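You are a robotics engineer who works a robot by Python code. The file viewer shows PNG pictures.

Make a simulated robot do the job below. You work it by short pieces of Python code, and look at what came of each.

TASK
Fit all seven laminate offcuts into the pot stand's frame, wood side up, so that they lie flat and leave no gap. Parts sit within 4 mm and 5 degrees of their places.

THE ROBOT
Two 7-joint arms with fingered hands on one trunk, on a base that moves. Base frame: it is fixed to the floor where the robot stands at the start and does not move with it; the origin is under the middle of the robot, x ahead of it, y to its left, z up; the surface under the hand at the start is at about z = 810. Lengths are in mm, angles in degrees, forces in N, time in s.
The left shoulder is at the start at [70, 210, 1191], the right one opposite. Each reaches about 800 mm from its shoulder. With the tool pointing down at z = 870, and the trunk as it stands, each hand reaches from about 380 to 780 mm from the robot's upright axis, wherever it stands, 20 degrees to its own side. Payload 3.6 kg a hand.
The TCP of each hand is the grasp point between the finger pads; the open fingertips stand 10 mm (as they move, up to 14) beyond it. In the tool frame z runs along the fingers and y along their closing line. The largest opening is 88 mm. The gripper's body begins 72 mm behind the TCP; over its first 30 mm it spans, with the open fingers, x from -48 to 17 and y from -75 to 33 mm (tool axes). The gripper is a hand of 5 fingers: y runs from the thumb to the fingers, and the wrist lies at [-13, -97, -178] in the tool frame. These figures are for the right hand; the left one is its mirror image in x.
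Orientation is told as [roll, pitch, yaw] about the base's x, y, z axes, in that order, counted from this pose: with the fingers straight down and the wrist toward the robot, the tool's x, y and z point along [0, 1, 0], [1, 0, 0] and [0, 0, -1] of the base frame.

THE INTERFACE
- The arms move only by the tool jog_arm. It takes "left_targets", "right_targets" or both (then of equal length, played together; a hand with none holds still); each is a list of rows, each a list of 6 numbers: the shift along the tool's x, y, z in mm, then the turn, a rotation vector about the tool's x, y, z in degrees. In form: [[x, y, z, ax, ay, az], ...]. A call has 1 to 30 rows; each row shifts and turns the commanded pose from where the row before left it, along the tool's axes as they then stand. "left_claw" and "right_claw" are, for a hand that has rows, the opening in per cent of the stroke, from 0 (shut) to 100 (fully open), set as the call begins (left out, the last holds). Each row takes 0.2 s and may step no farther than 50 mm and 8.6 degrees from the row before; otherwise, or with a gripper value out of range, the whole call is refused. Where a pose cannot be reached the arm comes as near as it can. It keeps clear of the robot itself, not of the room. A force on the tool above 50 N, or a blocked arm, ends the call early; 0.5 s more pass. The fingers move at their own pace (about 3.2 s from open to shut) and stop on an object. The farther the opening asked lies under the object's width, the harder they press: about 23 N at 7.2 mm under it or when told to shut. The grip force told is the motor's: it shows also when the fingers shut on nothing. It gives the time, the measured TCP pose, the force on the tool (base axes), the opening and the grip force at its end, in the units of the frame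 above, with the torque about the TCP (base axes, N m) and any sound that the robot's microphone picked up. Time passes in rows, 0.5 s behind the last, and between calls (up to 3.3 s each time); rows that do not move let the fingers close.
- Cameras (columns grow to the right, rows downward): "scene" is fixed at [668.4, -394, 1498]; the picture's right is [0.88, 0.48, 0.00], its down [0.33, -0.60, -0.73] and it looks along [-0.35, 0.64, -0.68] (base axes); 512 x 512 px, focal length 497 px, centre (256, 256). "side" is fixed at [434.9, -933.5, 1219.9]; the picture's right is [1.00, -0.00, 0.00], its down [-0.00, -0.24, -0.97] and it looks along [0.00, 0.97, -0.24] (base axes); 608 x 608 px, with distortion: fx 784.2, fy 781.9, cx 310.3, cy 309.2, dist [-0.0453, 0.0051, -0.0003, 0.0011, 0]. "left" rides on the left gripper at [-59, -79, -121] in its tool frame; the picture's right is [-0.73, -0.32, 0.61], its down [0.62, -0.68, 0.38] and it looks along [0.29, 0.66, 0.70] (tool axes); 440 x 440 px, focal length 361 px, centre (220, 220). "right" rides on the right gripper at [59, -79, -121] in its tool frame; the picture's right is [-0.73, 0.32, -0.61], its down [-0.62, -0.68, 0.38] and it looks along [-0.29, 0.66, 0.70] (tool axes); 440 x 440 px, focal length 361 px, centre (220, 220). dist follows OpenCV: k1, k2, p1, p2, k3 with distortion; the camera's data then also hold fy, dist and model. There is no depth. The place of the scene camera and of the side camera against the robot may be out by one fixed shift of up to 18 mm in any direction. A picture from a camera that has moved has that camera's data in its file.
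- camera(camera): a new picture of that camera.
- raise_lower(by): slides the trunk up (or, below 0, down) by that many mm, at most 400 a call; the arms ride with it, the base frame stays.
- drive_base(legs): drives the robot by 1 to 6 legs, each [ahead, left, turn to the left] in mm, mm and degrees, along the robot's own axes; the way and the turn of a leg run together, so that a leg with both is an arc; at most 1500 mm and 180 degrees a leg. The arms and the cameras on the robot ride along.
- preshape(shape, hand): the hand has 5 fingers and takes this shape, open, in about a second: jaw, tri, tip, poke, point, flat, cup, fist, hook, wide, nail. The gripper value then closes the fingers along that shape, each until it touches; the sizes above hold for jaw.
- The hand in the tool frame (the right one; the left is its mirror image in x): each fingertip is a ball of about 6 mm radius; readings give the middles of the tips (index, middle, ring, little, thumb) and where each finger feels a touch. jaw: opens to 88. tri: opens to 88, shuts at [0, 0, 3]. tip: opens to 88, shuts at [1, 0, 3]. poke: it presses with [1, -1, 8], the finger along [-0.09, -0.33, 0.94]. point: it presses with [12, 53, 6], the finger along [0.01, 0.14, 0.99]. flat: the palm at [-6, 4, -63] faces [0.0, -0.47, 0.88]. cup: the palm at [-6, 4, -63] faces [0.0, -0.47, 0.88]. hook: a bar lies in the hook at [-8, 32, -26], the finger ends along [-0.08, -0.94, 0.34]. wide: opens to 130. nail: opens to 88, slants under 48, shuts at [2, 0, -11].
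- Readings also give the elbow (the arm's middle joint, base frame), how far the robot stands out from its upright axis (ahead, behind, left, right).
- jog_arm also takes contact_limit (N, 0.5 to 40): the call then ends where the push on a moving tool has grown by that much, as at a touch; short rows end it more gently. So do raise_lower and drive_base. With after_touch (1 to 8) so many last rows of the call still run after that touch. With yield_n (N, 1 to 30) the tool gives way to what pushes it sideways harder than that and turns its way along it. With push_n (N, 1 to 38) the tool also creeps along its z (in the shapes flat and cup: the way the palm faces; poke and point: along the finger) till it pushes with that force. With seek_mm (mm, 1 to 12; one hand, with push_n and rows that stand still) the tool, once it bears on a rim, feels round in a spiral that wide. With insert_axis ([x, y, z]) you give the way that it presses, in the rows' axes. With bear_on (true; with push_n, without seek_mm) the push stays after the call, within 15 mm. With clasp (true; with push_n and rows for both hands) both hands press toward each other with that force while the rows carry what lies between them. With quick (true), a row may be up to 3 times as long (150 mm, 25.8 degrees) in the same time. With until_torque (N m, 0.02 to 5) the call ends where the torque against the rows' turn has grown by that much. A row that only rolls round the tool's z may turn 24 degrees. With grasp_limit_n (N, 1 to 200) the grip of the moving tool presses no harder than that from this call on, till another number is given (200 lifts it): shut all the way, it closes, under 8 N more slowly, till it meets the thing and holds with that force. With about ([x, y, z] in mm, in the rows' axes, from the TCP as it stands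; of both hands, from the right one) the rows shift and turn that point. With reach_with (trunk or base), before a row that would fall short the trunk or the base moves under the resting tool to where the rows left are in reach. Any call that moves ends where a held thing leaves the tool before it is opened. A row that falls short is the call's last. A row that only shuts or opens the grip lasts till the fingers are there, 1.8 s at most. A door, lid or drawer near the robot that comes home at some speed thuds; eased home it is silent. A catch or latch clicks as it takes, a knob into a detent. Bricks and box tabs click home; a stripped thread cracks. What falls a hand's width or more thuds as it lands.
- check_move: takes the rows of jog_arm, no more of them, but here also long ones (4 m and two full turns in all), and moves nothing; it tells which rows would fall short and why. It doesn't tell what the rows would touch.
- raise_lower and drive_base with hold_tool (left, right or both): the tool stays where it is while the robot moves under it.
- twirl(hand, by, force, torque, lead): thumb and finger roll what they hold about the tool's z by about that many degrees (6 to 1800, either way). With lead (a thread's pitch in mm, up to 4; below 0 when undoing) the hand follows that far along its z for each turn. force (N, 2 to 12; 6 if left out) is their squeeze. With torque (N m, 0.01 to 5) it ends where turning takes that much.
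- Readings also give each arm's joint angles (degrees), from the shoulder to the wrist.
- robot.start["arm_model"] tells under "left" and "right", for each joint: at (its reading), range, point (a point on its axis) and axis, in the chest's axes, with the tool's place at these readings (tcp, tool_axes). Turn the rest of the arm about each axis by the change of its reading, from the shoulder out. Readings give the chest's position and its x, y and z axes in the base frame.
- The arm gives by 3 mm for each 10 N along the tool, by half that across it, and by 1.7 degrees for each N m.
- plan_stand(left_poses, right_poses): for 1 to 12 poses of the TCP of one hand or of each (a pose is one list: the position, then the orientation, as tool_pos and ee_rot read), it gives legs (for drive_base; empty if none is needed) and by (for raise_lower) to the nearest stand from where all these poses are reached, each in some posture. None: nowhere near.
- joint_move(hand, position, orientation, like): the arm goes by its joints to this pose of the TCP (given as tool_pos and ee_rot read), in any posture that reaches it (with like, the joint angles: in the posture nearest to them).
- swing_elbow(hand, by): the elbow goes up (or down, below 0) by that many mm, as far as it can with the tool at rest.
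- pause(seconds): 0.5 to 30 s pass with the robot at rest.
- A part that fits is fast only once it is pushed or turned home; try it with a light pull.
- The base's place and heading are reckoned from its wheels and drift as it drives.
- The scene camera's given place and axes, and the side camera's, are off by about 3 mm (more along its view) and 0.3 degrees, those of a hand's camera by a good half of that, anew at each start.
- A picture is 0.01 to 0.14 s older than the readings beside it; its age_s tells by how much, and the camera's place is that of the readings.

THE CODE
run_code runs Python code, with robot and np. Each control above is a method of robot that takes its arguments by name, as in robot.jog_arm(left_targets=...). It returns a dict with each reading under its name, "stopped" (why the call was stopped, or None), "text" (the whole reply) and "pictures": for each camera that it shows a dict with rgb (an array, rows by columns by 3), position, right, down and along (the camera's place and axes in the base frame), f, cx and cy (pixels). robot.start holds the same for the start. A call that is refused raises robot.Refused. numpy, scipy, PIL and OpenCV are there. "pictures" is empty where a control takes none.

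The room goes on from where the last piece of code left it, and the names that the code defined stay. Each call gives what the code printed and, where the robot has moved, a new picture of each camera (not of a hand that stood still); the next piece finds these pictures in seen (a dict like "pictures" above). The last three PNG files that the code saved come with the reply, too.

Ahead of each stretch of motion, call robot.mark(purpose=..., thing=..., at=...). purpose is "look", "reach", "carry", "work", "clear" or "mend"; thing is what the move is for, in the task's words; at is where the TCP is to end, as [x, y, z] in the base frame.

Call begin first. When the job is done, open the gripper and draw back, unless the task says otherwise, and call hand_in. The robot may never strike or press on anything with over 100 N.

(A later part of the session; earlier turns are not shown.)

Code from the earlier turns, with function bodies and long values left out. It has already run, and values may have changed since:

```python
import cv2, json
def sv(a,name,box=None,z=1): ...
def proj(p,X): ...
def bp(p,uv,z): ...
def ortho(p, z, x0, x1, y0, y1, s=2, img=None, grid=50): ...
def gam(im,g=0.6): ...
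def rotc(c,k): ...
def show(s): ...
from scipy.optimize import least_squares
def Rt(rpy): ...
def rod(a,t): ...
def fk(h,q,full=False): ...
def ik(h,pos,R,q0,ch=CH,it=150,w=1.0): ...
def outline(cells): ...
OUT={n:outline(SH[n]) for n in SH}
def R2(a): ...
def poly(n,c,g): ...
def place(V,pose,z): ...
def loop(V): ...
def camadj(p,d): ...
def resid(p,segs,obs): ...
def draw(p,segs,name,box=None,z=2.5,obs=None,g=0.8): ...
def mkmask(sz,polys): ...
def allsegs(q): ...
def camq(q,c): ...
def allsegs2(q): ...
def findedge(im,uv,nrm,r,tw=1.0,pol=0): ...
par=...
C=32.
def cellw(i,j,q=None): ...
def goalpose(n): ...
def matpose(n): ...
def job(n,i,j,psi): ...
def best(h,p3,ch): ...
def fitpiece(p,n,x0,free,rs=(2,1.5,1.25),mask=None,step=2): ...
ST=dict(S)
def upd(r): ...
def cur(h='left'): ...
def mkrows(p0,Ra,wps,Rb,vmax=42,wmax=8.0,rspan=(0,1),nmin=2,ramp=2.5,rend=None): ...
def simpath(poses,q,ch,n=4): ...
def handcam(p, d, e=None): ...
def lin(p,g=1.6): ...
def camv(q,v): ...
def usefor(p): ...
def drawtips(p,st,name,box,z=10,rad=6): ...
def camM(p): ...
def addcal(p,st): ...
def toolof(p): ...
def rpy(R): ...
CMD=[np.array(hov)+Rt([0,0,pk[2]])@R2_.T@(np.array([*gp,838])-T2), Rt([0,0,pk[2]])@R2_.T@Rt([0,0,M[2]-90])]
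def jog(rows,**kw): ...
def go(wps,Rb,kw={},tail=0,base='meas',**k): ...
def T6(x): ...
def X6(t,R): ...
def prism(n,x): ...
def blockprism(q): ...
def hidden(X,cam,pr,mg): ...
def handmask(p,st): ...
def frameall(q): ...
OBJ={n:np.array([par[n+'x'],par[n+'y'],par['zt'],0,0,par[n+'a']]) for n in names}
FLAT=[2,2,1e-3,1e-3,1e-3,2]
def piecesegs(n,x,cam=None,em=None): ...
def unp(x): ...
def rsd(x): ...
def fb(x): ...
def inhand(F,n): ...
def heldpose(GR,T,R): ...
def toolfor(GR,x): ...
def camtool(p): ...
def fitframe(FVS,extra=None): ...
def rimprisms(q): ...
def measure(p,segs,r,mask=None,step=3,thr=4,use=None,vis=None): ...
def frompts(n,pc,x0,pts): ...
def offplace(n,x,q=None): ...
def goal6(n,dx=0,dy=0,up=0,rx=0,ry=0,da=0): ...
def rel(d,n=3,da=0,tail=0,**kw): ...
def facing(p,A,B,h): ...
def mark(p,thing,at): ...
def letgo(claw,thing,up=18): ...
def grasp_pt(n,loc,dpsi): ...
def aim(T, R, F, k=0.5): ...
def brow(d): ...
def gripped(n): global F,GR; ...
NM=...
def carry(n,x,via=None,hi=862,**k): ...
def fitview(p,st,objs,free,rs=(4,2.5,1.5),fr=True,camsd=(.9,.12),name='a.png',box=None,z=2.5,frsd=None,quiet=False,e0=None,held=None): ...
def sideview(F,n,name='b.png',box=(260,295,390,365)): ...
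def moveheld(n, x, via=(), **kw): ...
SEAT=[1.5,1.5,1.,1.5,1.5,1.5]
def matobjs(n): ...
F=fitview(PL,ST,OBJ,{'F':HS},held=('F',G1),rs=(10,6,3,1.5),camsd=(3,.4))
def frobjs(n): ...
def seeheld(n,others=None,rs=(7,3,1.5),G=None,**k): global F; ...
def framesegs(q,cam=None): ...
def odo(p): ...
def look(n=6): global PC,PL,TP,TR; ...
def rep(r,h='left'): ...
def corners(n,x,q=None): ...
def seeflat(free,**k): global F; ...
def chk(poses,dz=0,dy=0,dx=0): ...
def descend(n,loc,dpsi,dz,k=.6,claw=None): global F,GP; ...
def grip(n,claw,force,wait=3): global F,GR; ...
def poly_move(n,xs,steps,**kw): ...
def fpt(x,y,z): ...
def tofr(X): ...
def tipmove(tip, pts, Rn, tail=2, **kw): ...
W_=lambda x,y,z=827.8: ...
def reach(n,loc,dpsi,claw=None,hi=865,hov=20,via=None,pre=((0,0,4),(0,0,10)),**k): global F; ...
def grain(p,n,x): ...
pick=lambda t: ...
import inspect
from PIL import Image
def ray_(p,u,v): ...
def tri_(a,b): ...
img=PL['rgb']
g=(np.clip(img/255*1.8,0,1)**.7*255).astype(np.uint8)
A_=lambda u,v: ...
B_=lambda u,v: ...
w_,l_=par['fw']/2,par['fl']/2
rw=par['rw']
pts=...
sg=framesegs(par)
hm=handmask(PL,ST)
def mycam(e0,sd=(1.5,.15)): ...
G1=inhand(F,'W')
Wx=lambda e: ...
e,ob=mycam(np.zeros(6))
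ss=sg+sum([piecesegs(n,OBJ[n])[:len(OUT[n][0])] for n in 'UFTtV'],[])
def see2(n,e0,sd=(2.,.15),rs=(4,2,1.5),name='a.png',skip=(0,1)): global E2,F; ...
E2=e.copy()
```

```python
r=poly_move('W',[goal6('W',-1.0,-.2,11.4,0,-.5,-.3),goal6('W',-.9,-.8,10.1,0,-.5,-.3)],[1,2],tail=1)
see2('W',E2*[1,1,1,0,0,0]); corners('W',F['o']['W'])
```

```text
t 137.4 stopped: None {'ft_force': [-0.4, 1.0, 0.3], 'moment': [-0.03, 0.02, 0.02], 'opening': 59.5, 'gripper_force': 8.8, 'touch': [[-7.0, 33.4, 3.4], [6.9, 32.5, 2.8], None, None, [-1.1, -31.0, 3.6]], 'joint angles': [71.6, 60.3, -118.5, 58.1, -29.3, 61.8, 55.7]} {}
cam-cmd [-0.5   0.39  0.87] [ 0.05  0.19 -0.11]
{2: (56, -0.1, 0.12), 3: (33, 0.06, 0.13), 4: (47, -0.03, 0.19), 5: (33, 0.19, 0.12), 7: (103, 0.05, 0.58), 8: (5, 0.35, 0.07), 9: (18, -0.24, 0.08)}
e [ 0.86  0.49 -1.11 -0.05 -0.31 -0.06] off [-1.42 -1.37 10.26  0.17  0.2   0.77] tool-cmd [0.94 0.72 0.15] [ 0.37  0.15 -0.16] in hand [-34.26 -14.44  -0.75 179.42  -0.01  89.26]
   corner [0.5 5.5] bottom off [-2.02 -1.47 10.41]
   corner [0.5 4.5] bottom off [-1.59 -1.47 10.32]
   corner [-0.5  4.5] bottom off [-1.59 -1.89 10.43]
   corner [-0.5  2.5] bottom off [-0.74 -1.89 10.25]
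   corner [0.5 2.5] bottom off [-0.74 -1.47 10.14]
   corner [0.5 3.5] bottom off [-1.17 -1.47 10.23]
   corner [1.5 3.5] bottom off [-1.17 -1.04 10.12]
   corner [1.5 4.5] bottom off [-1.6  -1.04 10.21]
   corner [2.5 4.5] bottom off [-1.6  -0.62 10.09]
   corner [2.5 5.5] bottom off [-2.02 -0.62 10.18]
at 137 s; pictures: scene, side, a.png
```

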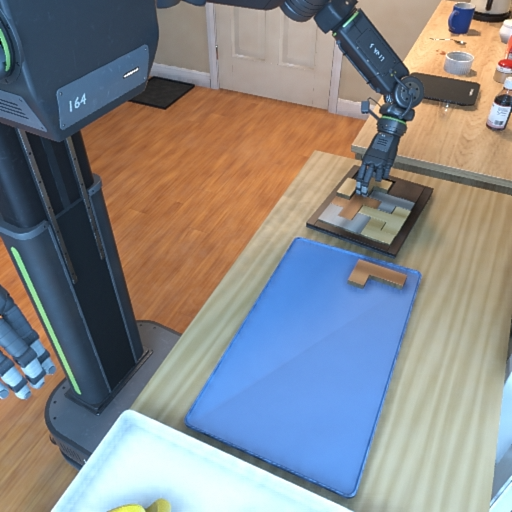

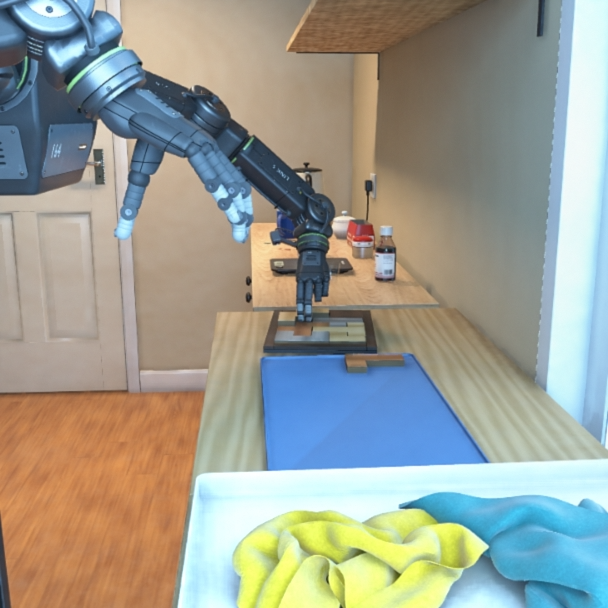

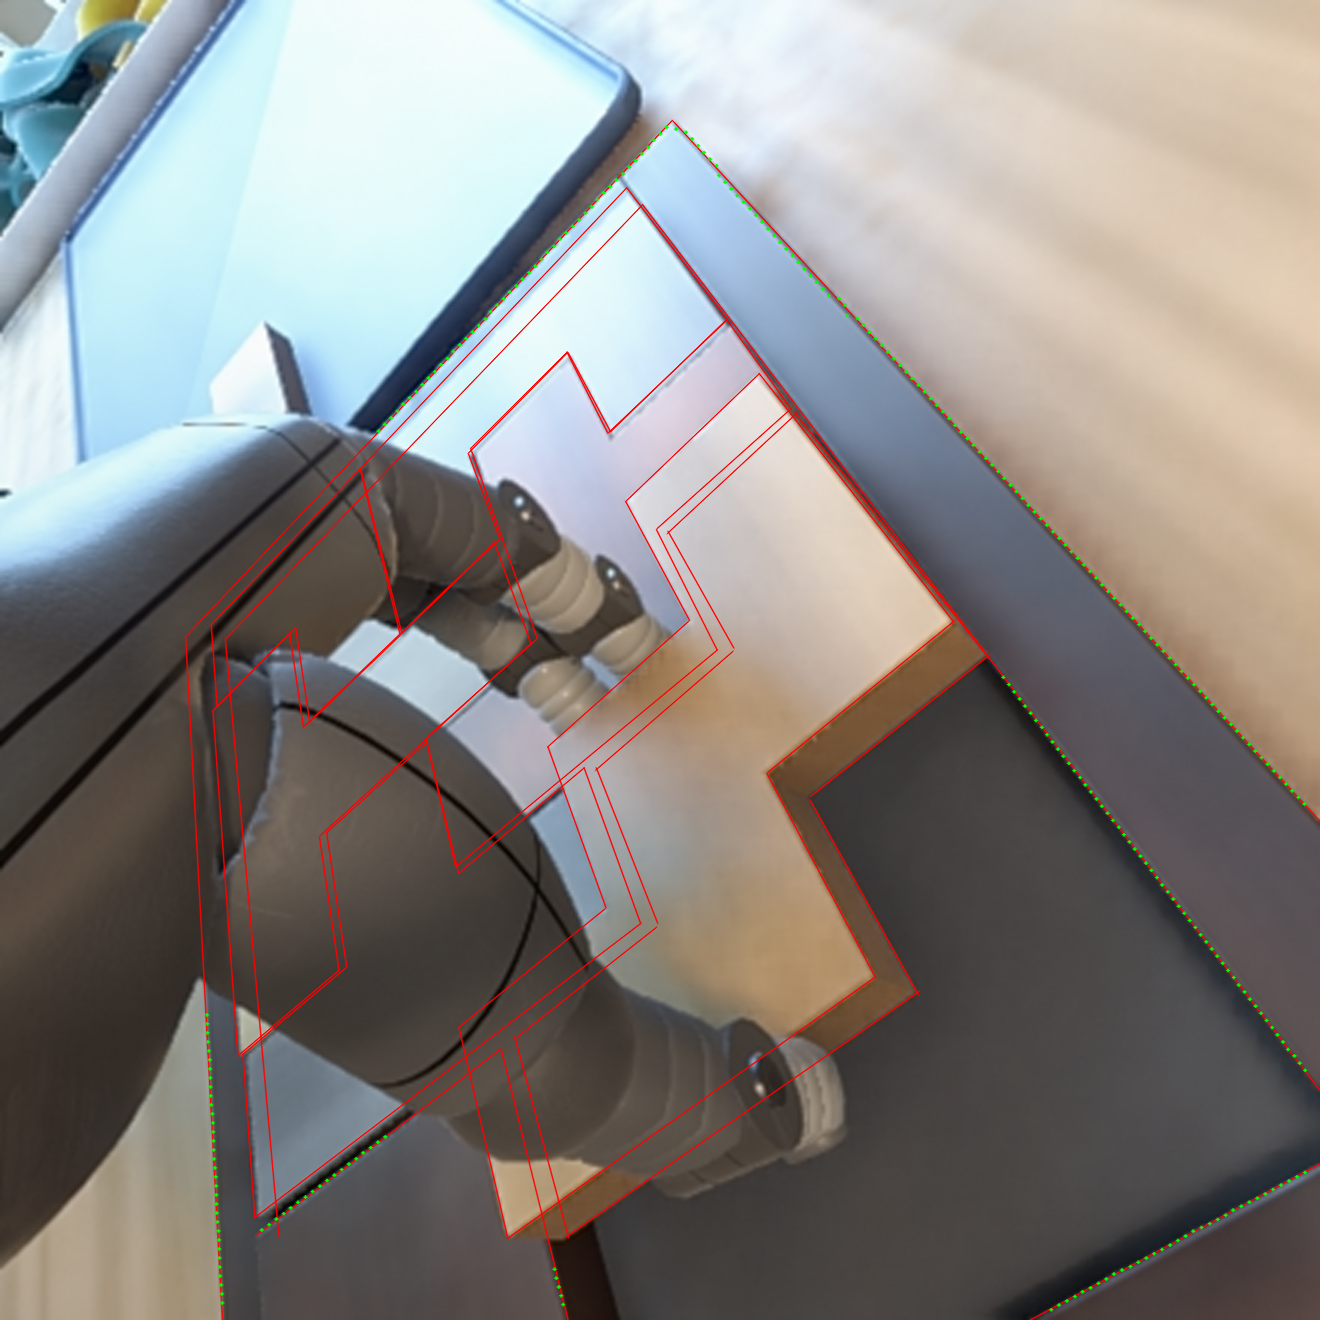

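```python
look(); see2('W',E2*[1,1,1,0,0,0])
r=poly_move('W',[goal6('W',-.15,-1.2,9.9,0,-.3,.25)],[2],tail=1)
see2('W',E2*[1,1,1,0,0,0]); corners('W',F['o']['W'])
```

```text
{2: (56, -0.1, 0.12), 3: (33, 0.06, 0.13), 4: (47, -0.03, 0.19), 5: (33, 0.2, 0.12), 7: (103, 0.05, 0.58), 8: (5, 0.35, 0.07), 9: (18, -0.24, 0.08)}
e [ 0.86  0.49 -1.11 -0.05 -0.31 -0.06] off [-1.42 -1.38 10.25  0.17  0.2   0.77] tool-cmd [0.95 0.72 0.15] [ 0.37  0.14 -0.16] in hand [-34.26 -14.44  -0.74 179.42  -0.01  89.26]
t 138.1 stopped: None {'ft_force': [0.9, 0.0, 0.0], 'moment': [0.02, -0.02, 0.01], 'opening': 58.7, 'gripper_force': 9.3, 'touch': [[-7.2, 31.8, 2.9], [6.9, 32.4, 3.3], None, None, [-0.6, -30.7, 3.1]], 'joint angles': [71.5, 60.0, -118.5, 57.5, -29.3, 62.4, 55.4]} {}
cam-cmd [-0.96 -0.1   1.24] [-0.42  0.25 -0.06]
{2: (54, -0.07, 0.15), 3: (34, 0.06, 0.11), 4: (47, -0.04, 0.19), 5: (32, 0.2, 0.12), 7: (102, 0.06, 0.56), 8: (5, 0.4, 0.16), 9: (18, -0.22, 0.09)}
e [ 0.72  0.99 -1.02 -0.02 -0.26 -0.03] off [-0.5  -0.99 10.33  0.01 -0.56 -0.49] tool-cmd [0.27 0.82 0.5 ] [-0.16  0.24 -0.09] in hand [ -33.59  -14.95   -0.37 -179.79    0.07   90.07]
   corner [0.5 5.5] bottom off [-0.03 -0.9  10.26]
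   corner [0.5 4.5] bottom off [-0.3  -0.9  10.24]
   corner [-0.5  4.5] bottom off [-0.3  -0.63  9.93]
   corner [-0.5  2.5] bottom off [-0.84 -0.63  9.89]
   corner [0.5 2.5] bottom off [-0.84 -0.9  10.2 ]
   corner [0.5 3.5] bottom off [-0.57 -0.9  10.22]
   corner [1.5 3.5] bottom off [-0.57 -1.17 10.53]
   corner [1.5 4.5] bottom off [-0.3  -1.17 10.55]
   corner [2.5 4.5] bottom off [-0.3  -1.45 10.87]
   corner [2.5 5.5] bottom off [-0.03 -1.45 10.89]
at 138 s; pictures: scene, side, a.png
```

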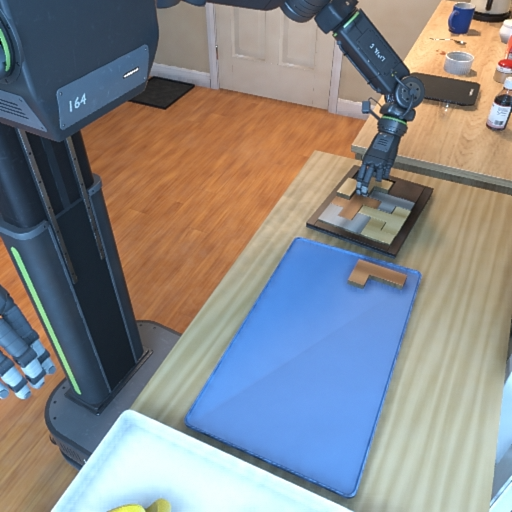

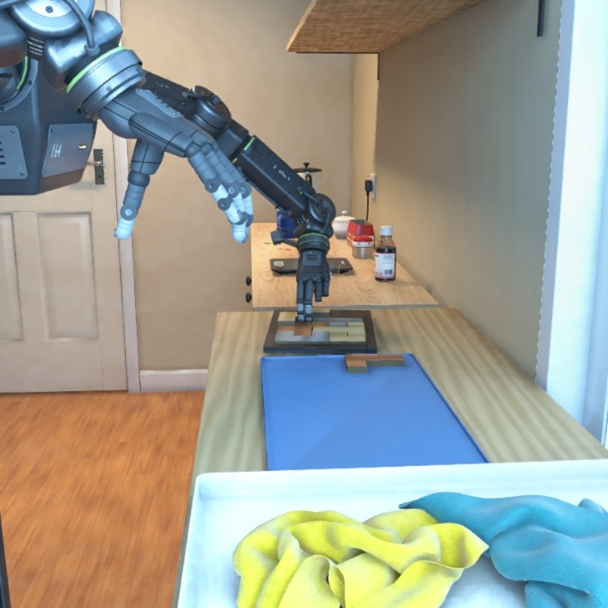

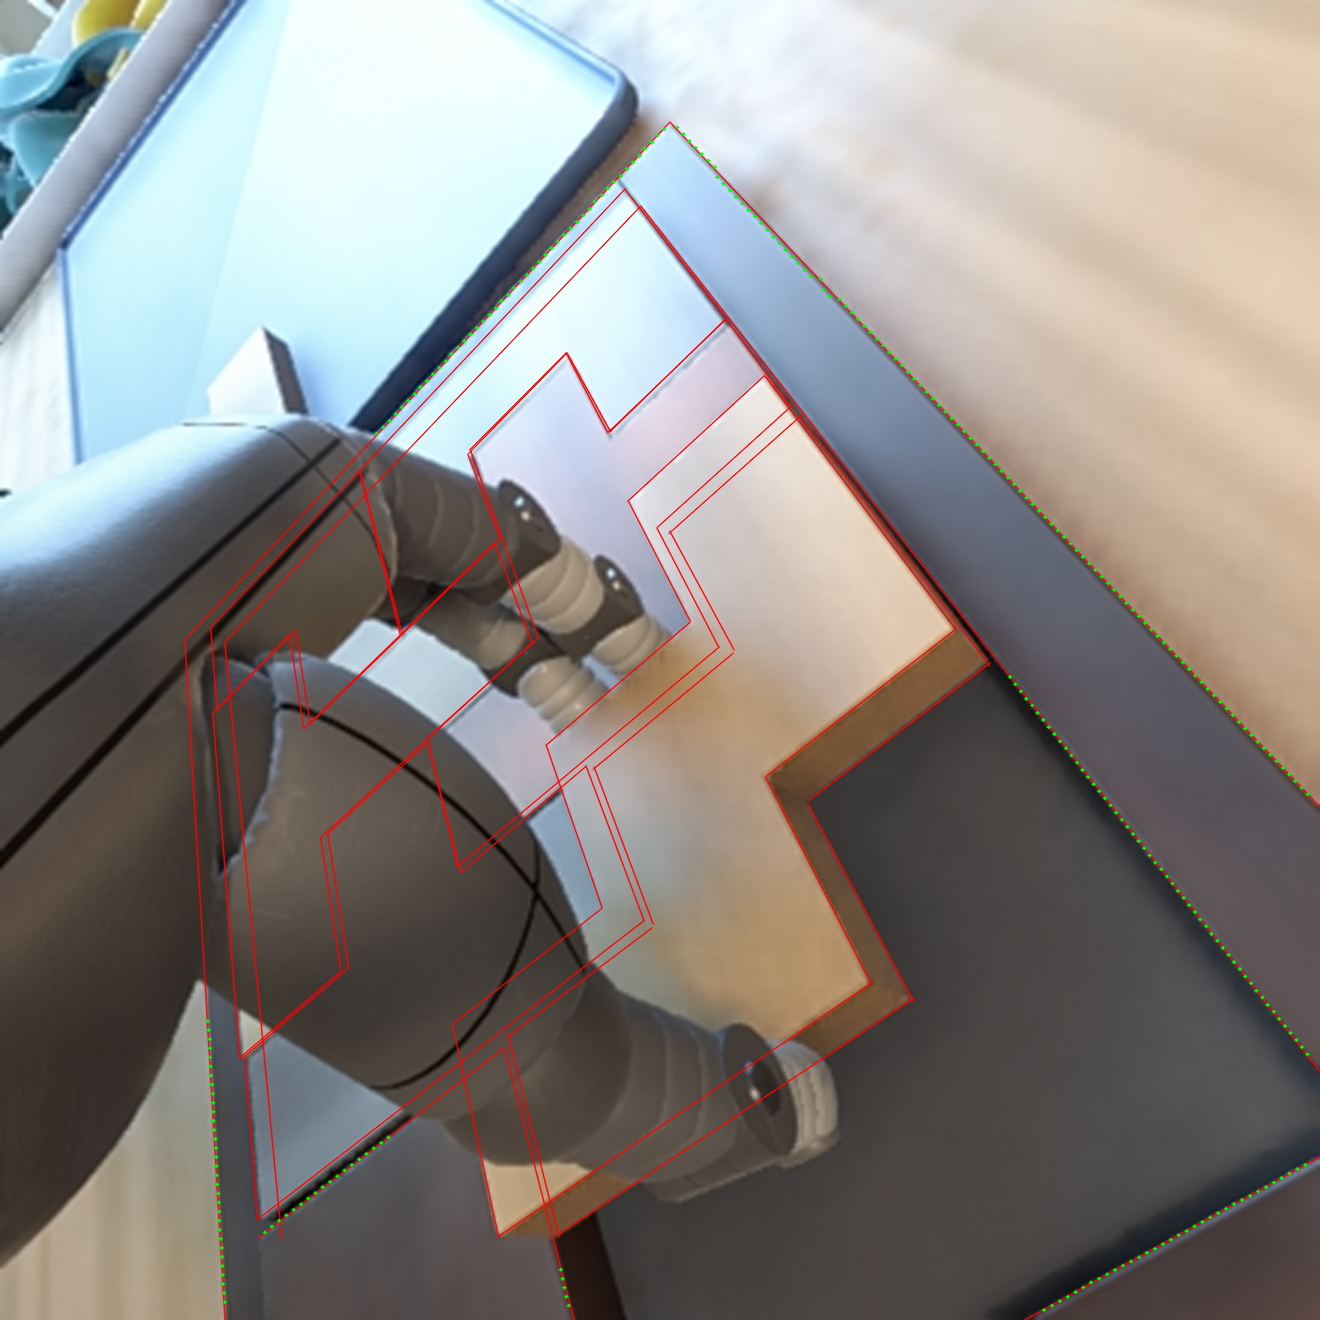

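```python
r=poly_move('W',[goal6('W',-.05,-1.1,9.6,0,-.45,-.3)],[1],tail=1)
see2('W',E2*[1,1,1,0,0,0]); corners('W',F['o']['W'])
```

```text
t 138.6 stopped: None {'ft_force': [-0.1, -0.4, -0.9], 'moment': [0.04, 0.0, 0.01], 'opening': 58.8, 'gripper_force': 9.0, 'touch': [[-6.4, 32.8, 3.0], [6.7, 32.5, 3.8], None, None, [0.2, -30.4, 2.7]], 'joint angles': [71.3, 59.7, -118.4, 56.9, -29.2, 62.6, 55.2]} {}
cam-cmd [-0.43 -0.27  1.76] [-0.34  0.26 -0.32]
{2: (53, -0.07, 0.14), 3: (35, 0.06, 0.07), 4: (47, -0.05, 0.19), 5: (33, 0.21, 0.12), 7: (102, 0.06, 0.56), 8: (6, 0.37, 0.08), 9: (17, -0.26, 0.09)}
e [ 0.64  1.47 -1.59 -0.   -0.28 -0.02] off [ 0.41 -0.72  9.54  0.1  -0.68 -0.7 ] tool-cmd [0.77 1.17 0.45] [-0.06  0.27 -0.34] in hand [ -33.51  -15.     -0.36 -179.67   -0.     90.22]
   corner [0.5 5.5] bottom off [ 1.06 -0.59  9.52]
   corner [0.5 4.5] bottom off [ 0.67 -0.59  9.45]
   corner [-0.5  4.5] bottom off [ 0.67 -0.19  9.07]
   corner [-0.5  2.5] bottom off [-0.1  -0.19  8.93]
   corner [0.5 2.5] bottom off [-0.11 -0.57  9.3 ]
   corner [0.5 3.5] bottom off [ 0.28 -0.58  9.37]
   corner [1.5 3.5] bottom off [ 0.28 -0.97  9.75]
   corner [1.5 4.5] bottom off [ 0.67 -0.97  9.82]
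   corner [2.5 4.5] bottom off [ 0.66 -1.36 10.19]
   corner [2.5 5.5] bottom off [ 1.05 -1.36 10.26]
at 139 s; pictures: scene, side, a.png
```

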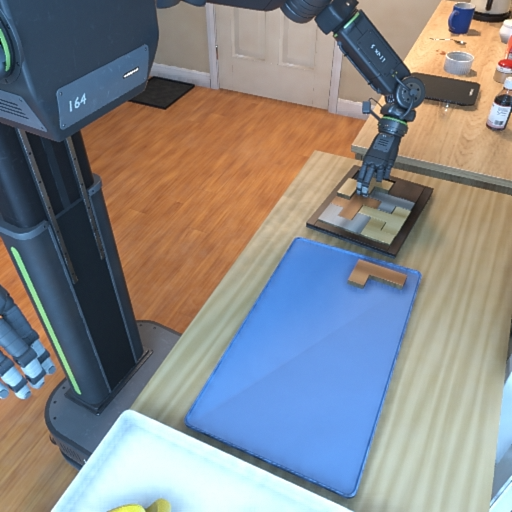

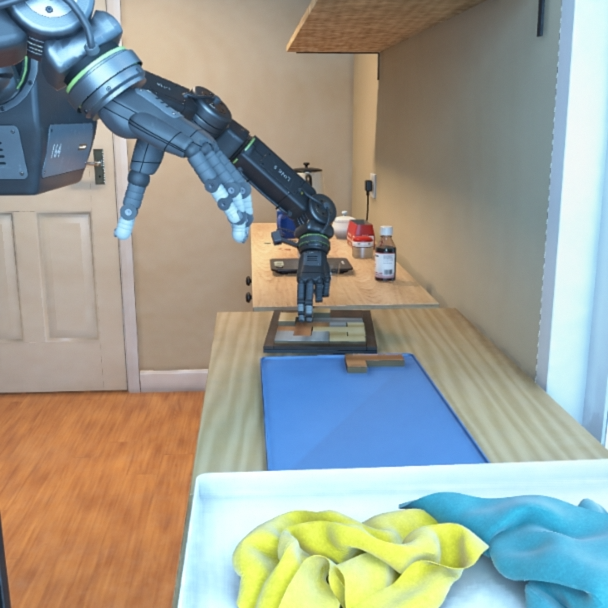

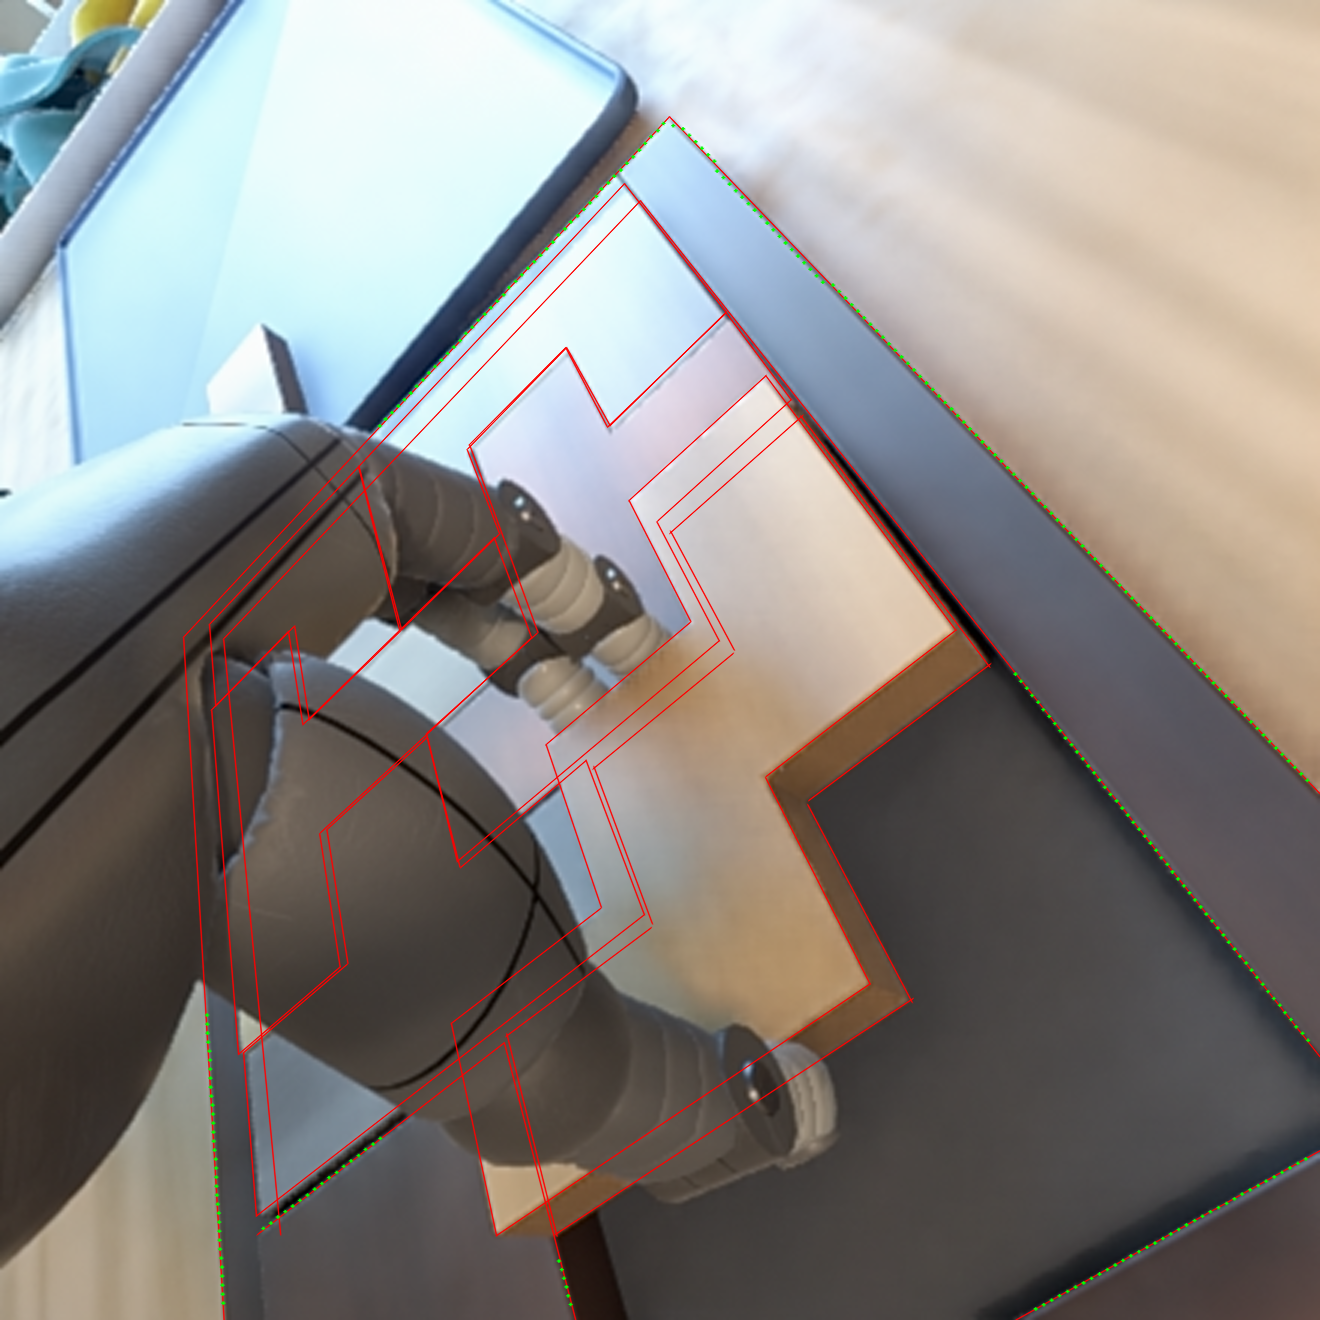

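```python
mark('clear',NM['W'],CMD[0]+[0,0,1.4])
r=jog([brow([-.35,0,.5]),brow([0,0,.9])],left_claw=79)
OBJ['W']=goal6('W',0,-.8,0,0,0,-.5)
seeflat({'W':SEAT},e0=E2*[1,1,1,0,1,0],rs=(4,2.5,1.5)); sideview(F,'W','c.png')
```

```text
t 140.5 stopped: None {'ft_force': [0.4, -0.1, 0.3], 'moment': [0.0, 0.01, -0.02], 'opening': 69.1, 'gripper_force': 0.0, 'joint angles': [71.5, 59.9, -118.4, 57.3, -29.3, 62.6, 55.3]} {}
cam-cmd [-0.52  1.37  2.  ] [-0.39  0.33 -0.33]
cam corr [ 0.95  0.16 -1.62 -0.31 -0.1   0.12] {'t': (33, 0.16), 'F': (16, 0.12), 'W': (84, 0.13), 'T': (2, 0.16), 'U': (37, 0.1), '#': (281, 0.15)}
  tool [426.39 546.33 840.07] [  0.12  -0.13 -92.3 ]  - cmd [0.82 0.98 0.92] [-0.28  0.02 -0.21]
  V d [-0.  0. -0.  0.  0. -0.] sd [0.4 0.4 0.  0.  0.  0.3] | off place [-1.23 -0.8   0.    0.    0.   -0.34]
  t d [-0.47  0.51 -0.    0.    0.    0.19] sd [0.24 0.19 0.   0.   0.   0.26] | off place [-1.33 -1.21 -0.   -0.    0.   -0.11]
  F d [ 0.34 -0.06  0.    0.   -0.    0.48] sd [0.15 0.22 0.   0.   0.   0.17] | off place [ 0.   -1.61 -0.   -0.    0.   -0.38]
  W d [-1.34 -2.74  0.1  -0.17 -1.41  0.79] sd [0.17 0.22 0.56 0.34 0.38 0.17] | off place [-0.89 -3.23  0.65 -1.41  0.22  0.29]
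  T d [-0.19  0.01 -0.    0.    0.    0.14] sd [0.33 0.4  0.   0.   0.   0.24] | off place [ 0.38 -1.77 -0.   -0.    0.    0.03]
  U d [-0.   -0.16  0.    0.   -0.    0.06] sd [0.4  0.32 0.   0.   0.   0.27] | off place [-0.91 -0.89  0.   -0.   -0.    0.06]
at 140 s; pictures: scene, left, side, a.png, c.png
```

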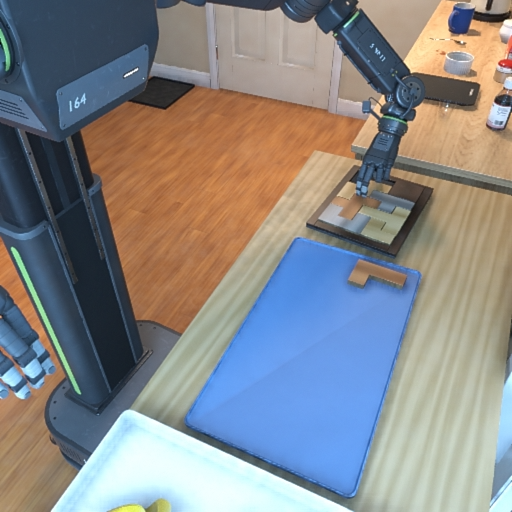

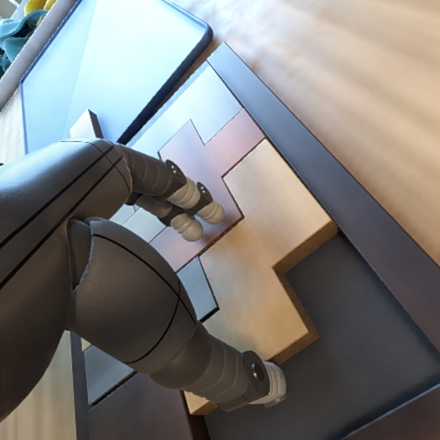

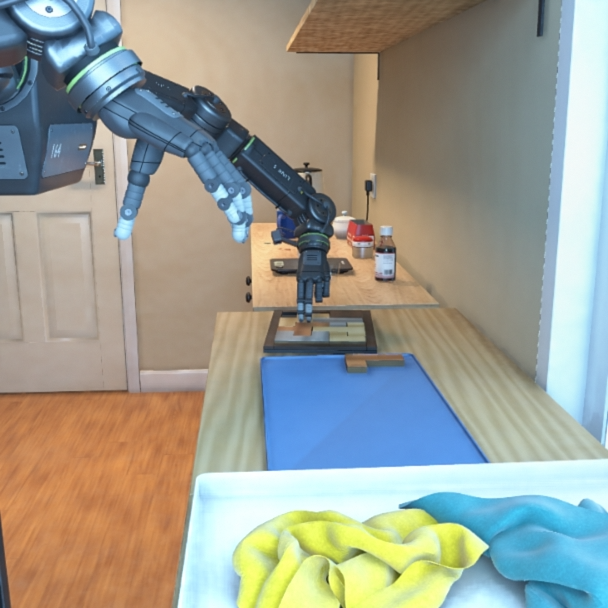

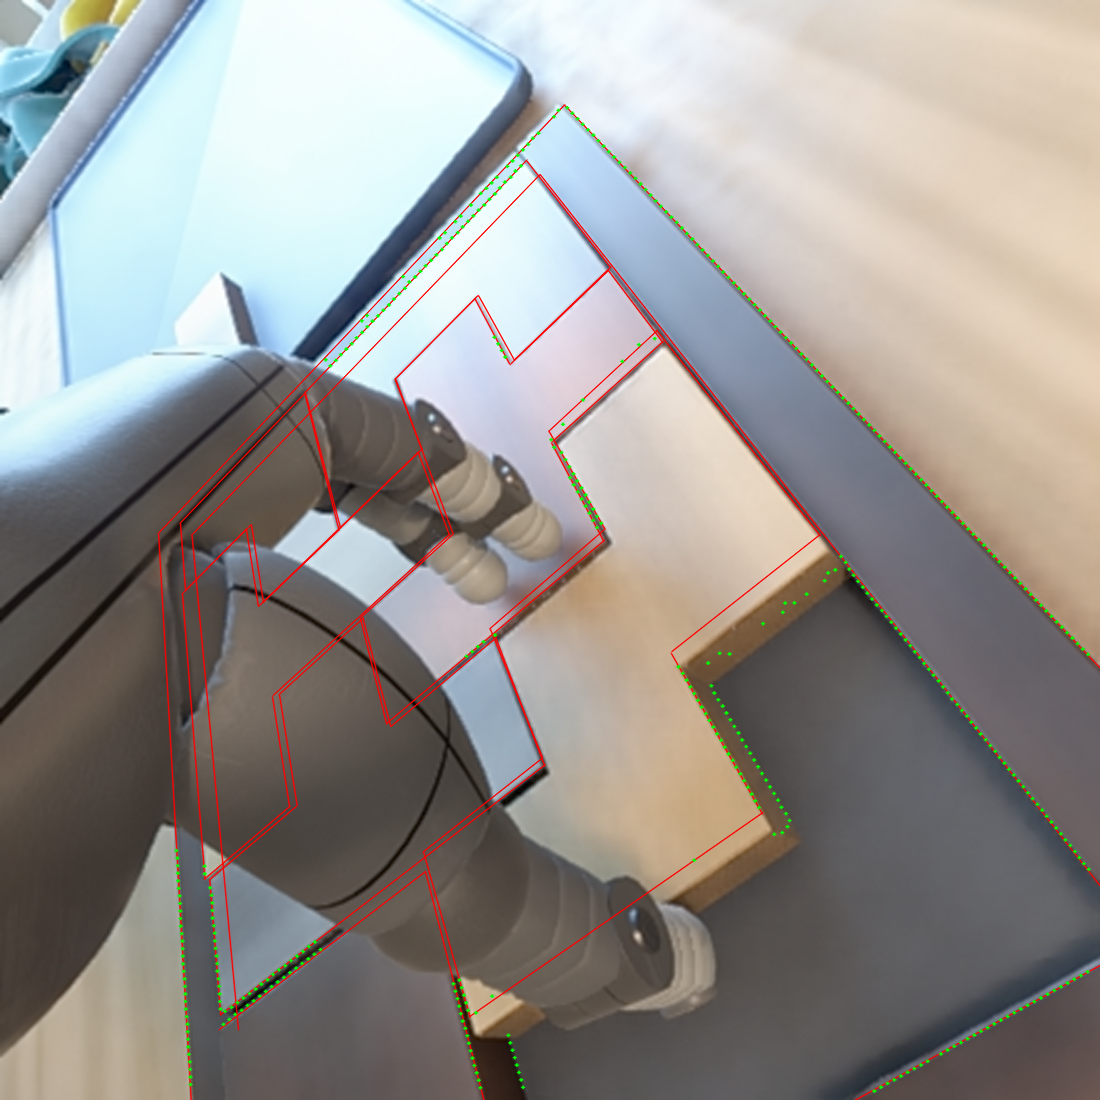

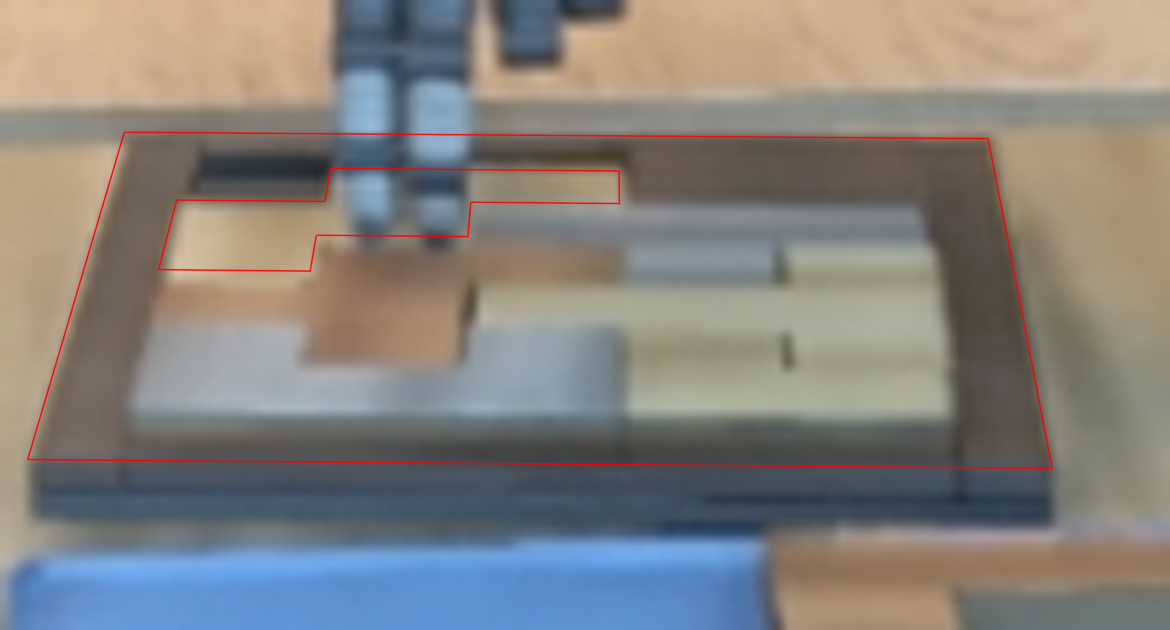

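```python
look(12)
def camonly(e0,sd=(2.,.15),rs=(4,2,1.5),skip=(0,1),ymin=150):
    e=np.array(e0,float); hm=handmask(PL,ST); sg=framesegs(par)
    for r in rs:
        pc=camadj(PC,e)
        ob=measure(pc,sg,r,mask=hm,use=lambda si,a,b:None if si in skip else (-1 if si==4 else 0),vis=lambda Y,si:not(si==2 and tofr(Y)[1]<ymin) and not(si==8 and tofr(Y)[1]<180))
        e=least_squares(lambda e:np.r_[resid(camadj(PC,e),sg,ob)/1.2,(e[:3]-e0[:3])/sd[0],e[3:]/sd[1]],e,loss='soft_l1').x
    return e
e=camonly(E2*[1,1,1,0,0,0]); pc=camadj(PC,e); print(e.round(2))
cp=np.array([(665,345),(827,543),(678,667),(770,826),(472,1032),(547,772),(608,543),(556,443)])/2.5
x=frompts('W',pc,goal6('W',-.5,-.5),cp); print(offplace('W',x).round(2))
for uv in cp: print(tofr(bp(pc,uv,829.1)).round(2))
OBJ['W']=goal6('W',*offplace('W',x)[:2],0,0,0,offplace('W',x)[5])
seeflat({'W':FLAT},e0=e,rs=(2,1.5))
g=(np.clip(PL['rgb']/255*1.3,0,1)**.8*255).astype(np.uint8)
Image.fromarray(g).crop((140,110,440,440)).resize((1200,1320),Image.BICUBIC).save('b.png')
```

```text
[ 1.12  3.36 -1.87 -0.34 -0.16 -0.05]
[-0.59  2.08 -0.21 -0.03 -0.25  0.65]
[-15.76  82.78 829.1 ]
[-16.66 145.11 829.1 ]
[ 15.69 146.34 829.1 ]
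[ 15.11 177.78 829.1 ]
[ 78.56 178.07 829.1 ]
[ 47.07 146.89 829.1 ]
[ 15.97 114.35 829.1 ]
[ 15.36  82.35 829.1 ]
cam corr [ 1.25  3.46 -1.48 -0.45 -0.03  0.04] {'t': (17, 0.17), 'F': (7, 0.17), 'W': (175, 0.25), 'U': (38, 0.48), '#': (294, 0.41)}
  tool [426.42 549.26 840.35] [  0.05  -0.27 -92.38]  - cmd [0.85 3.91 1.2 ] [-0.35 -0.12 -0.29]
  V d [ 0. -0. -0.  0. -0.  0.] sd [0.4 0.4 0.  0.  0.  0.3] | off place [-1.23 -0.8   0.    0.    0.   -0.34]
  t d [-0.43  0.25 -0.   -0.    0.   -0.  ] sd [0.21 0.31 0.   0.   0.   0.23] | off place [-1.21 -1.36 -0.   -0.   -0.   -0.3 ]
  F d [ 0.09 -0.27  0.    0.   -0.    0.03] sd [0.24 0.23 0.   0.   0.   0.22] | off place [-0.44 -2.08 -0.   -0.    0.   -0.82]
  W d [-0.2   0.4   0.   -0.   -0.    0.18] sd [0.1  0.15 0.   0.   0.   0.13] | off place [-0.73  2.56  0.   -0.    0.    0.83]
  T d [-0.  0. -0.  0. -0. -0.] sd [0.4 0.4 0.  0.  0.  0.3] | off place [ 0.64 -1.73 -0.   -0.    0.   -0.11]
  U d [ 0.18  0.5  -0.   -0.    0.   -0.17] sd [0.38 0.36 0.   0.   0.   0.28] | off place [-0.83 -0.1  -0.    0.   -0.   -0.17]
at 140 s; pictures: a.png, b.png
```

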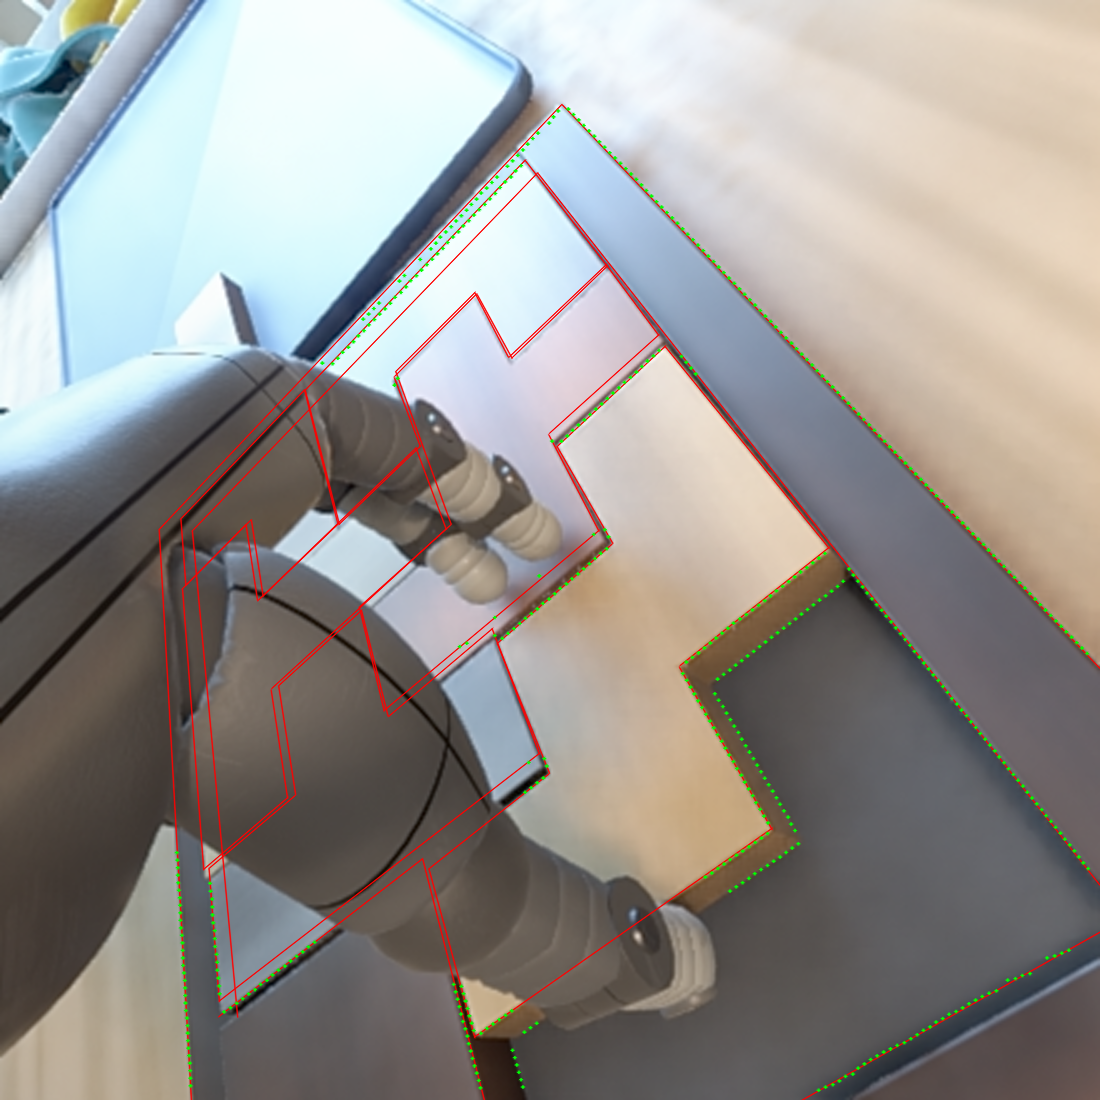

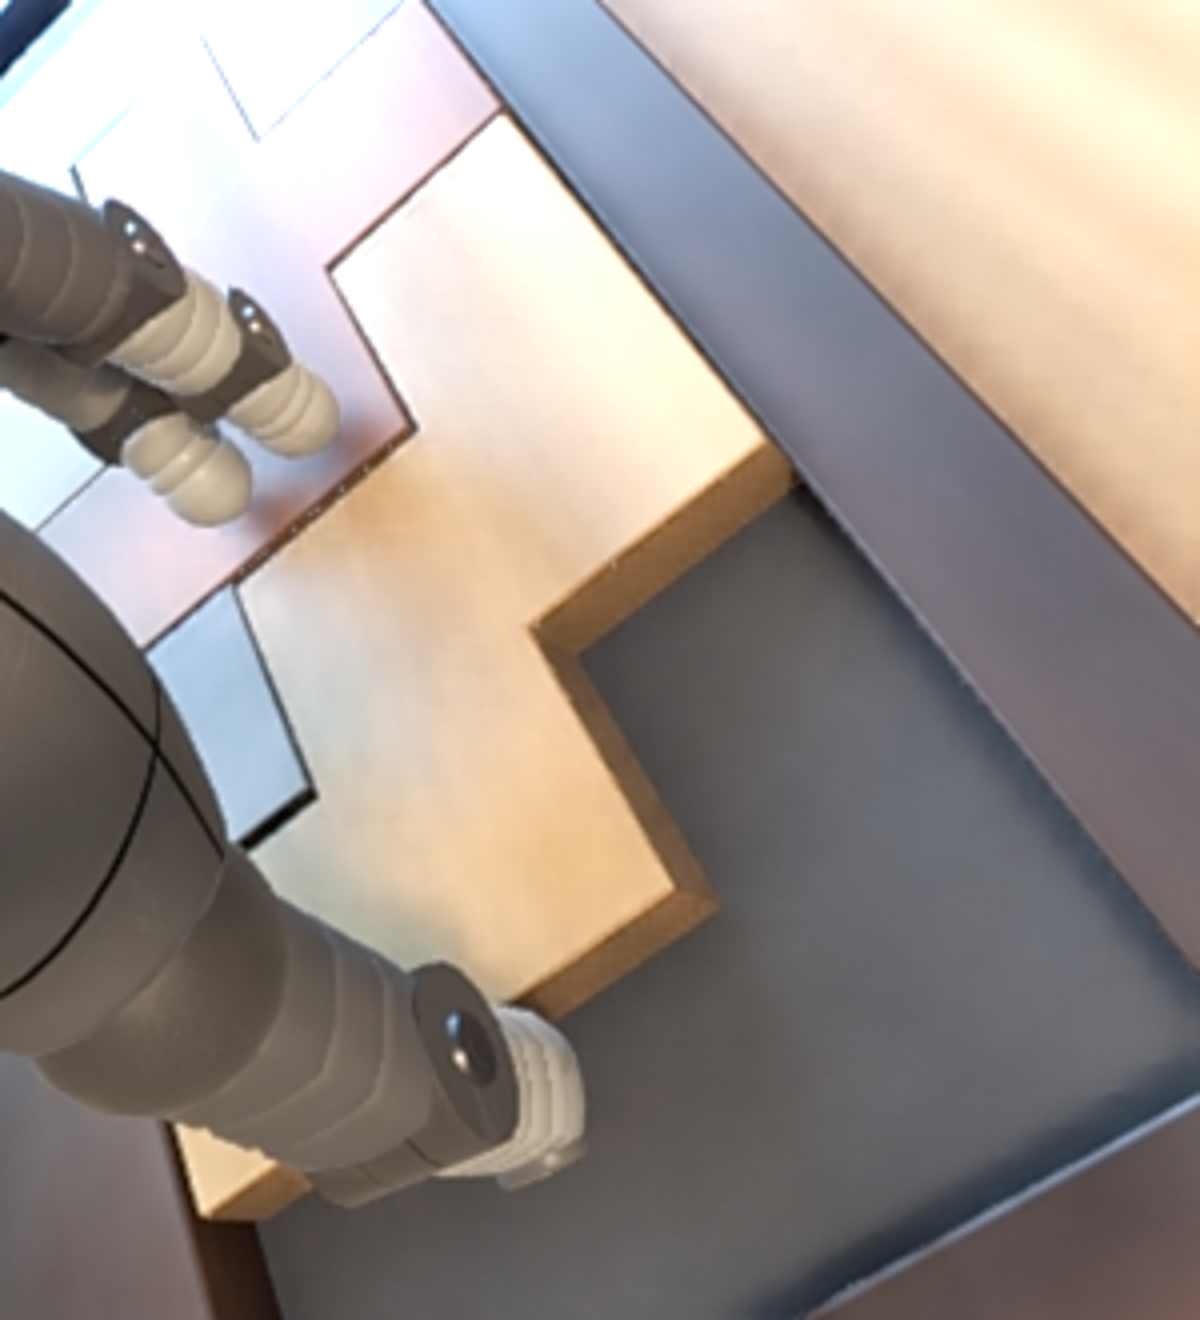

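```python
e=camonly(np.array([.9,.1,-1.6,-.25,-.15,.1]),rs=(2,1.5)); pc=camadj(PC,e); print(e.round(2))
cp=np.array([(502,112),(768,438),(529,627),(673,886),(201,1217),(316,798),(416,431),(332,270),(241,586)])/4+[140,110]
x=frompts('W',pc,goal6('W',-.5,-.5),cp); print(offplace('W',x).round(2))
for uv in cp: print(tofr(bp(pc,uv,829.1)).round(2))
OBJ['W']=goal6('W',*offplace('W',x)[:2],0,0,0,offplace('W',x)[5])
seeflat({'W':FLAT},e0=e,rs=(2,1.5))
for uv in [(1200,1100),(1000,1210),(810,1318)]: print('rim',tofr(bp(F['pc'],np.array(uv)/4+[140,110],823.2)).round(2))
for uv in [(720,905),(560,1018),(580,653),(790,492)]: print('W bottom',tofr(bp(F['pc'],np.array(uv)/4+[140,110],817.3)).round(2))
corners('W',F['o']['W'])
```

```text
[ 0.78  0.16 -1.62 -0.02 -0.25 -0.01]
[-0.58  0.02 -0.79  0.04  0.08  0.47]
[-15.57  80.69 829.1 ]
[-16.49 143.97 829.1 ]
[ 15.21 144.3  829.1 ]
[ 15.21 175.71 829.1 ]
[ 78.08 176.46 829.1 ]
[ 47.03 144.89 829.1 ]
[ 15.65 112.81 829.1 ]
[ 15.02  81.01 829.1 ]
[ 46.01 113.56 829.1 ]
cam corr [ 1.01  0.78 -1.41 -0.3  -0.09  0.08] {'t': (30, 0.17), 'F': (39, 0.13), 'W': (177, 0.2), 'T': (1, 0.19), 'U': (37, 0.07), '#': (298, 0.3)}
  tool [426.35 546.93 840.26] [  0.1   -0.12 -92.34]  - cmd [0.78 1.58 1.11] [-0.29  0.03 -0.26]
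  V d [-0.  0.  0.  0. -0.  0.] sd [0.4 0.4 0.  0.  0.  0.3] | off place [-1.23 -0.8   0.    0.    0.   -0.34]
  t d [-0.37  0.84 -0.    0.    0.    0.15] sd [0.24 0.17 0.   0.   0.   0.27] | off place [-1.23 -0.86 -0.   -0.    0.   -0.15]
  F d [ 0.17  0.37 -0.   -0.   -0.    0.29] sd [0.14 0.18 0.   0.   0.   0.24] | off place [-0.26 -1.29 -0.   -0.    0.   -0.56]
  W d [-0.29  0.2  -0.   -0.   -0.    0.31] sd [0.1  0.12 0.   0.   0.   0.11] | off place [-0.74  0.34  0.   -0.    0.    0.78]
  T d [-0.12  0.   -0.    0.    0.    0.09] sd [0.34 0.4  0.   0.   0.   0.26] | off place [ 0.48 -1.76 -0.   -0.    0.   -0.02]
  U d [-0.   -0.01  0.    0.   -0.    0.  ] sd [0.4  0.32 0.   0.   0.   0.27] | off place [-0.93 -0.71 -0.    0.   -0.    0.  ]
rim [-11.06 208.84 823.2 ]
rim [  6.43 208.81 823.2 ]
rim [ 24.76 208.99 823.2 ]
W bottom [ 15.67 175.19 817.3 ]
W bottom [ 36.45 175.73 817.3 ]
W bottom [ 15.27 143.36 817.3 ]
W bottom [-13.98 143.11 817.3 ]
   corner [0.5 5.5] bottom off [-1.3   0.21 -0.  ]
   corner [0.5 4.5] bottom off [-0.87  0.21 -0.  ]
   corner [-0.5  4.5] bottom off [-0.87 -0.22  0.  ]
   corner [-0.5  2.5] bottom off [-0.   -0.22  0.  ]
   corner [0.5 2.5] bottom off [-0.    0.21  0.  ]
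   corner [0.5 3.5] bottom off [-0.44  0.21  0.  ]
   corner [1.5 3.5] bottom off [-0.44  0.64  0.  ]
   corner [1.5 4.5] bottom off [-0.88  0.64 -0.  ]
   corner [2.5 4.5] bottom off [-0.88  1.08 -0.  ]
   corner [2.5 5.5] bottom off [-1.31  1.07 -0.  ]
at 140 s; pictures: a.png
```

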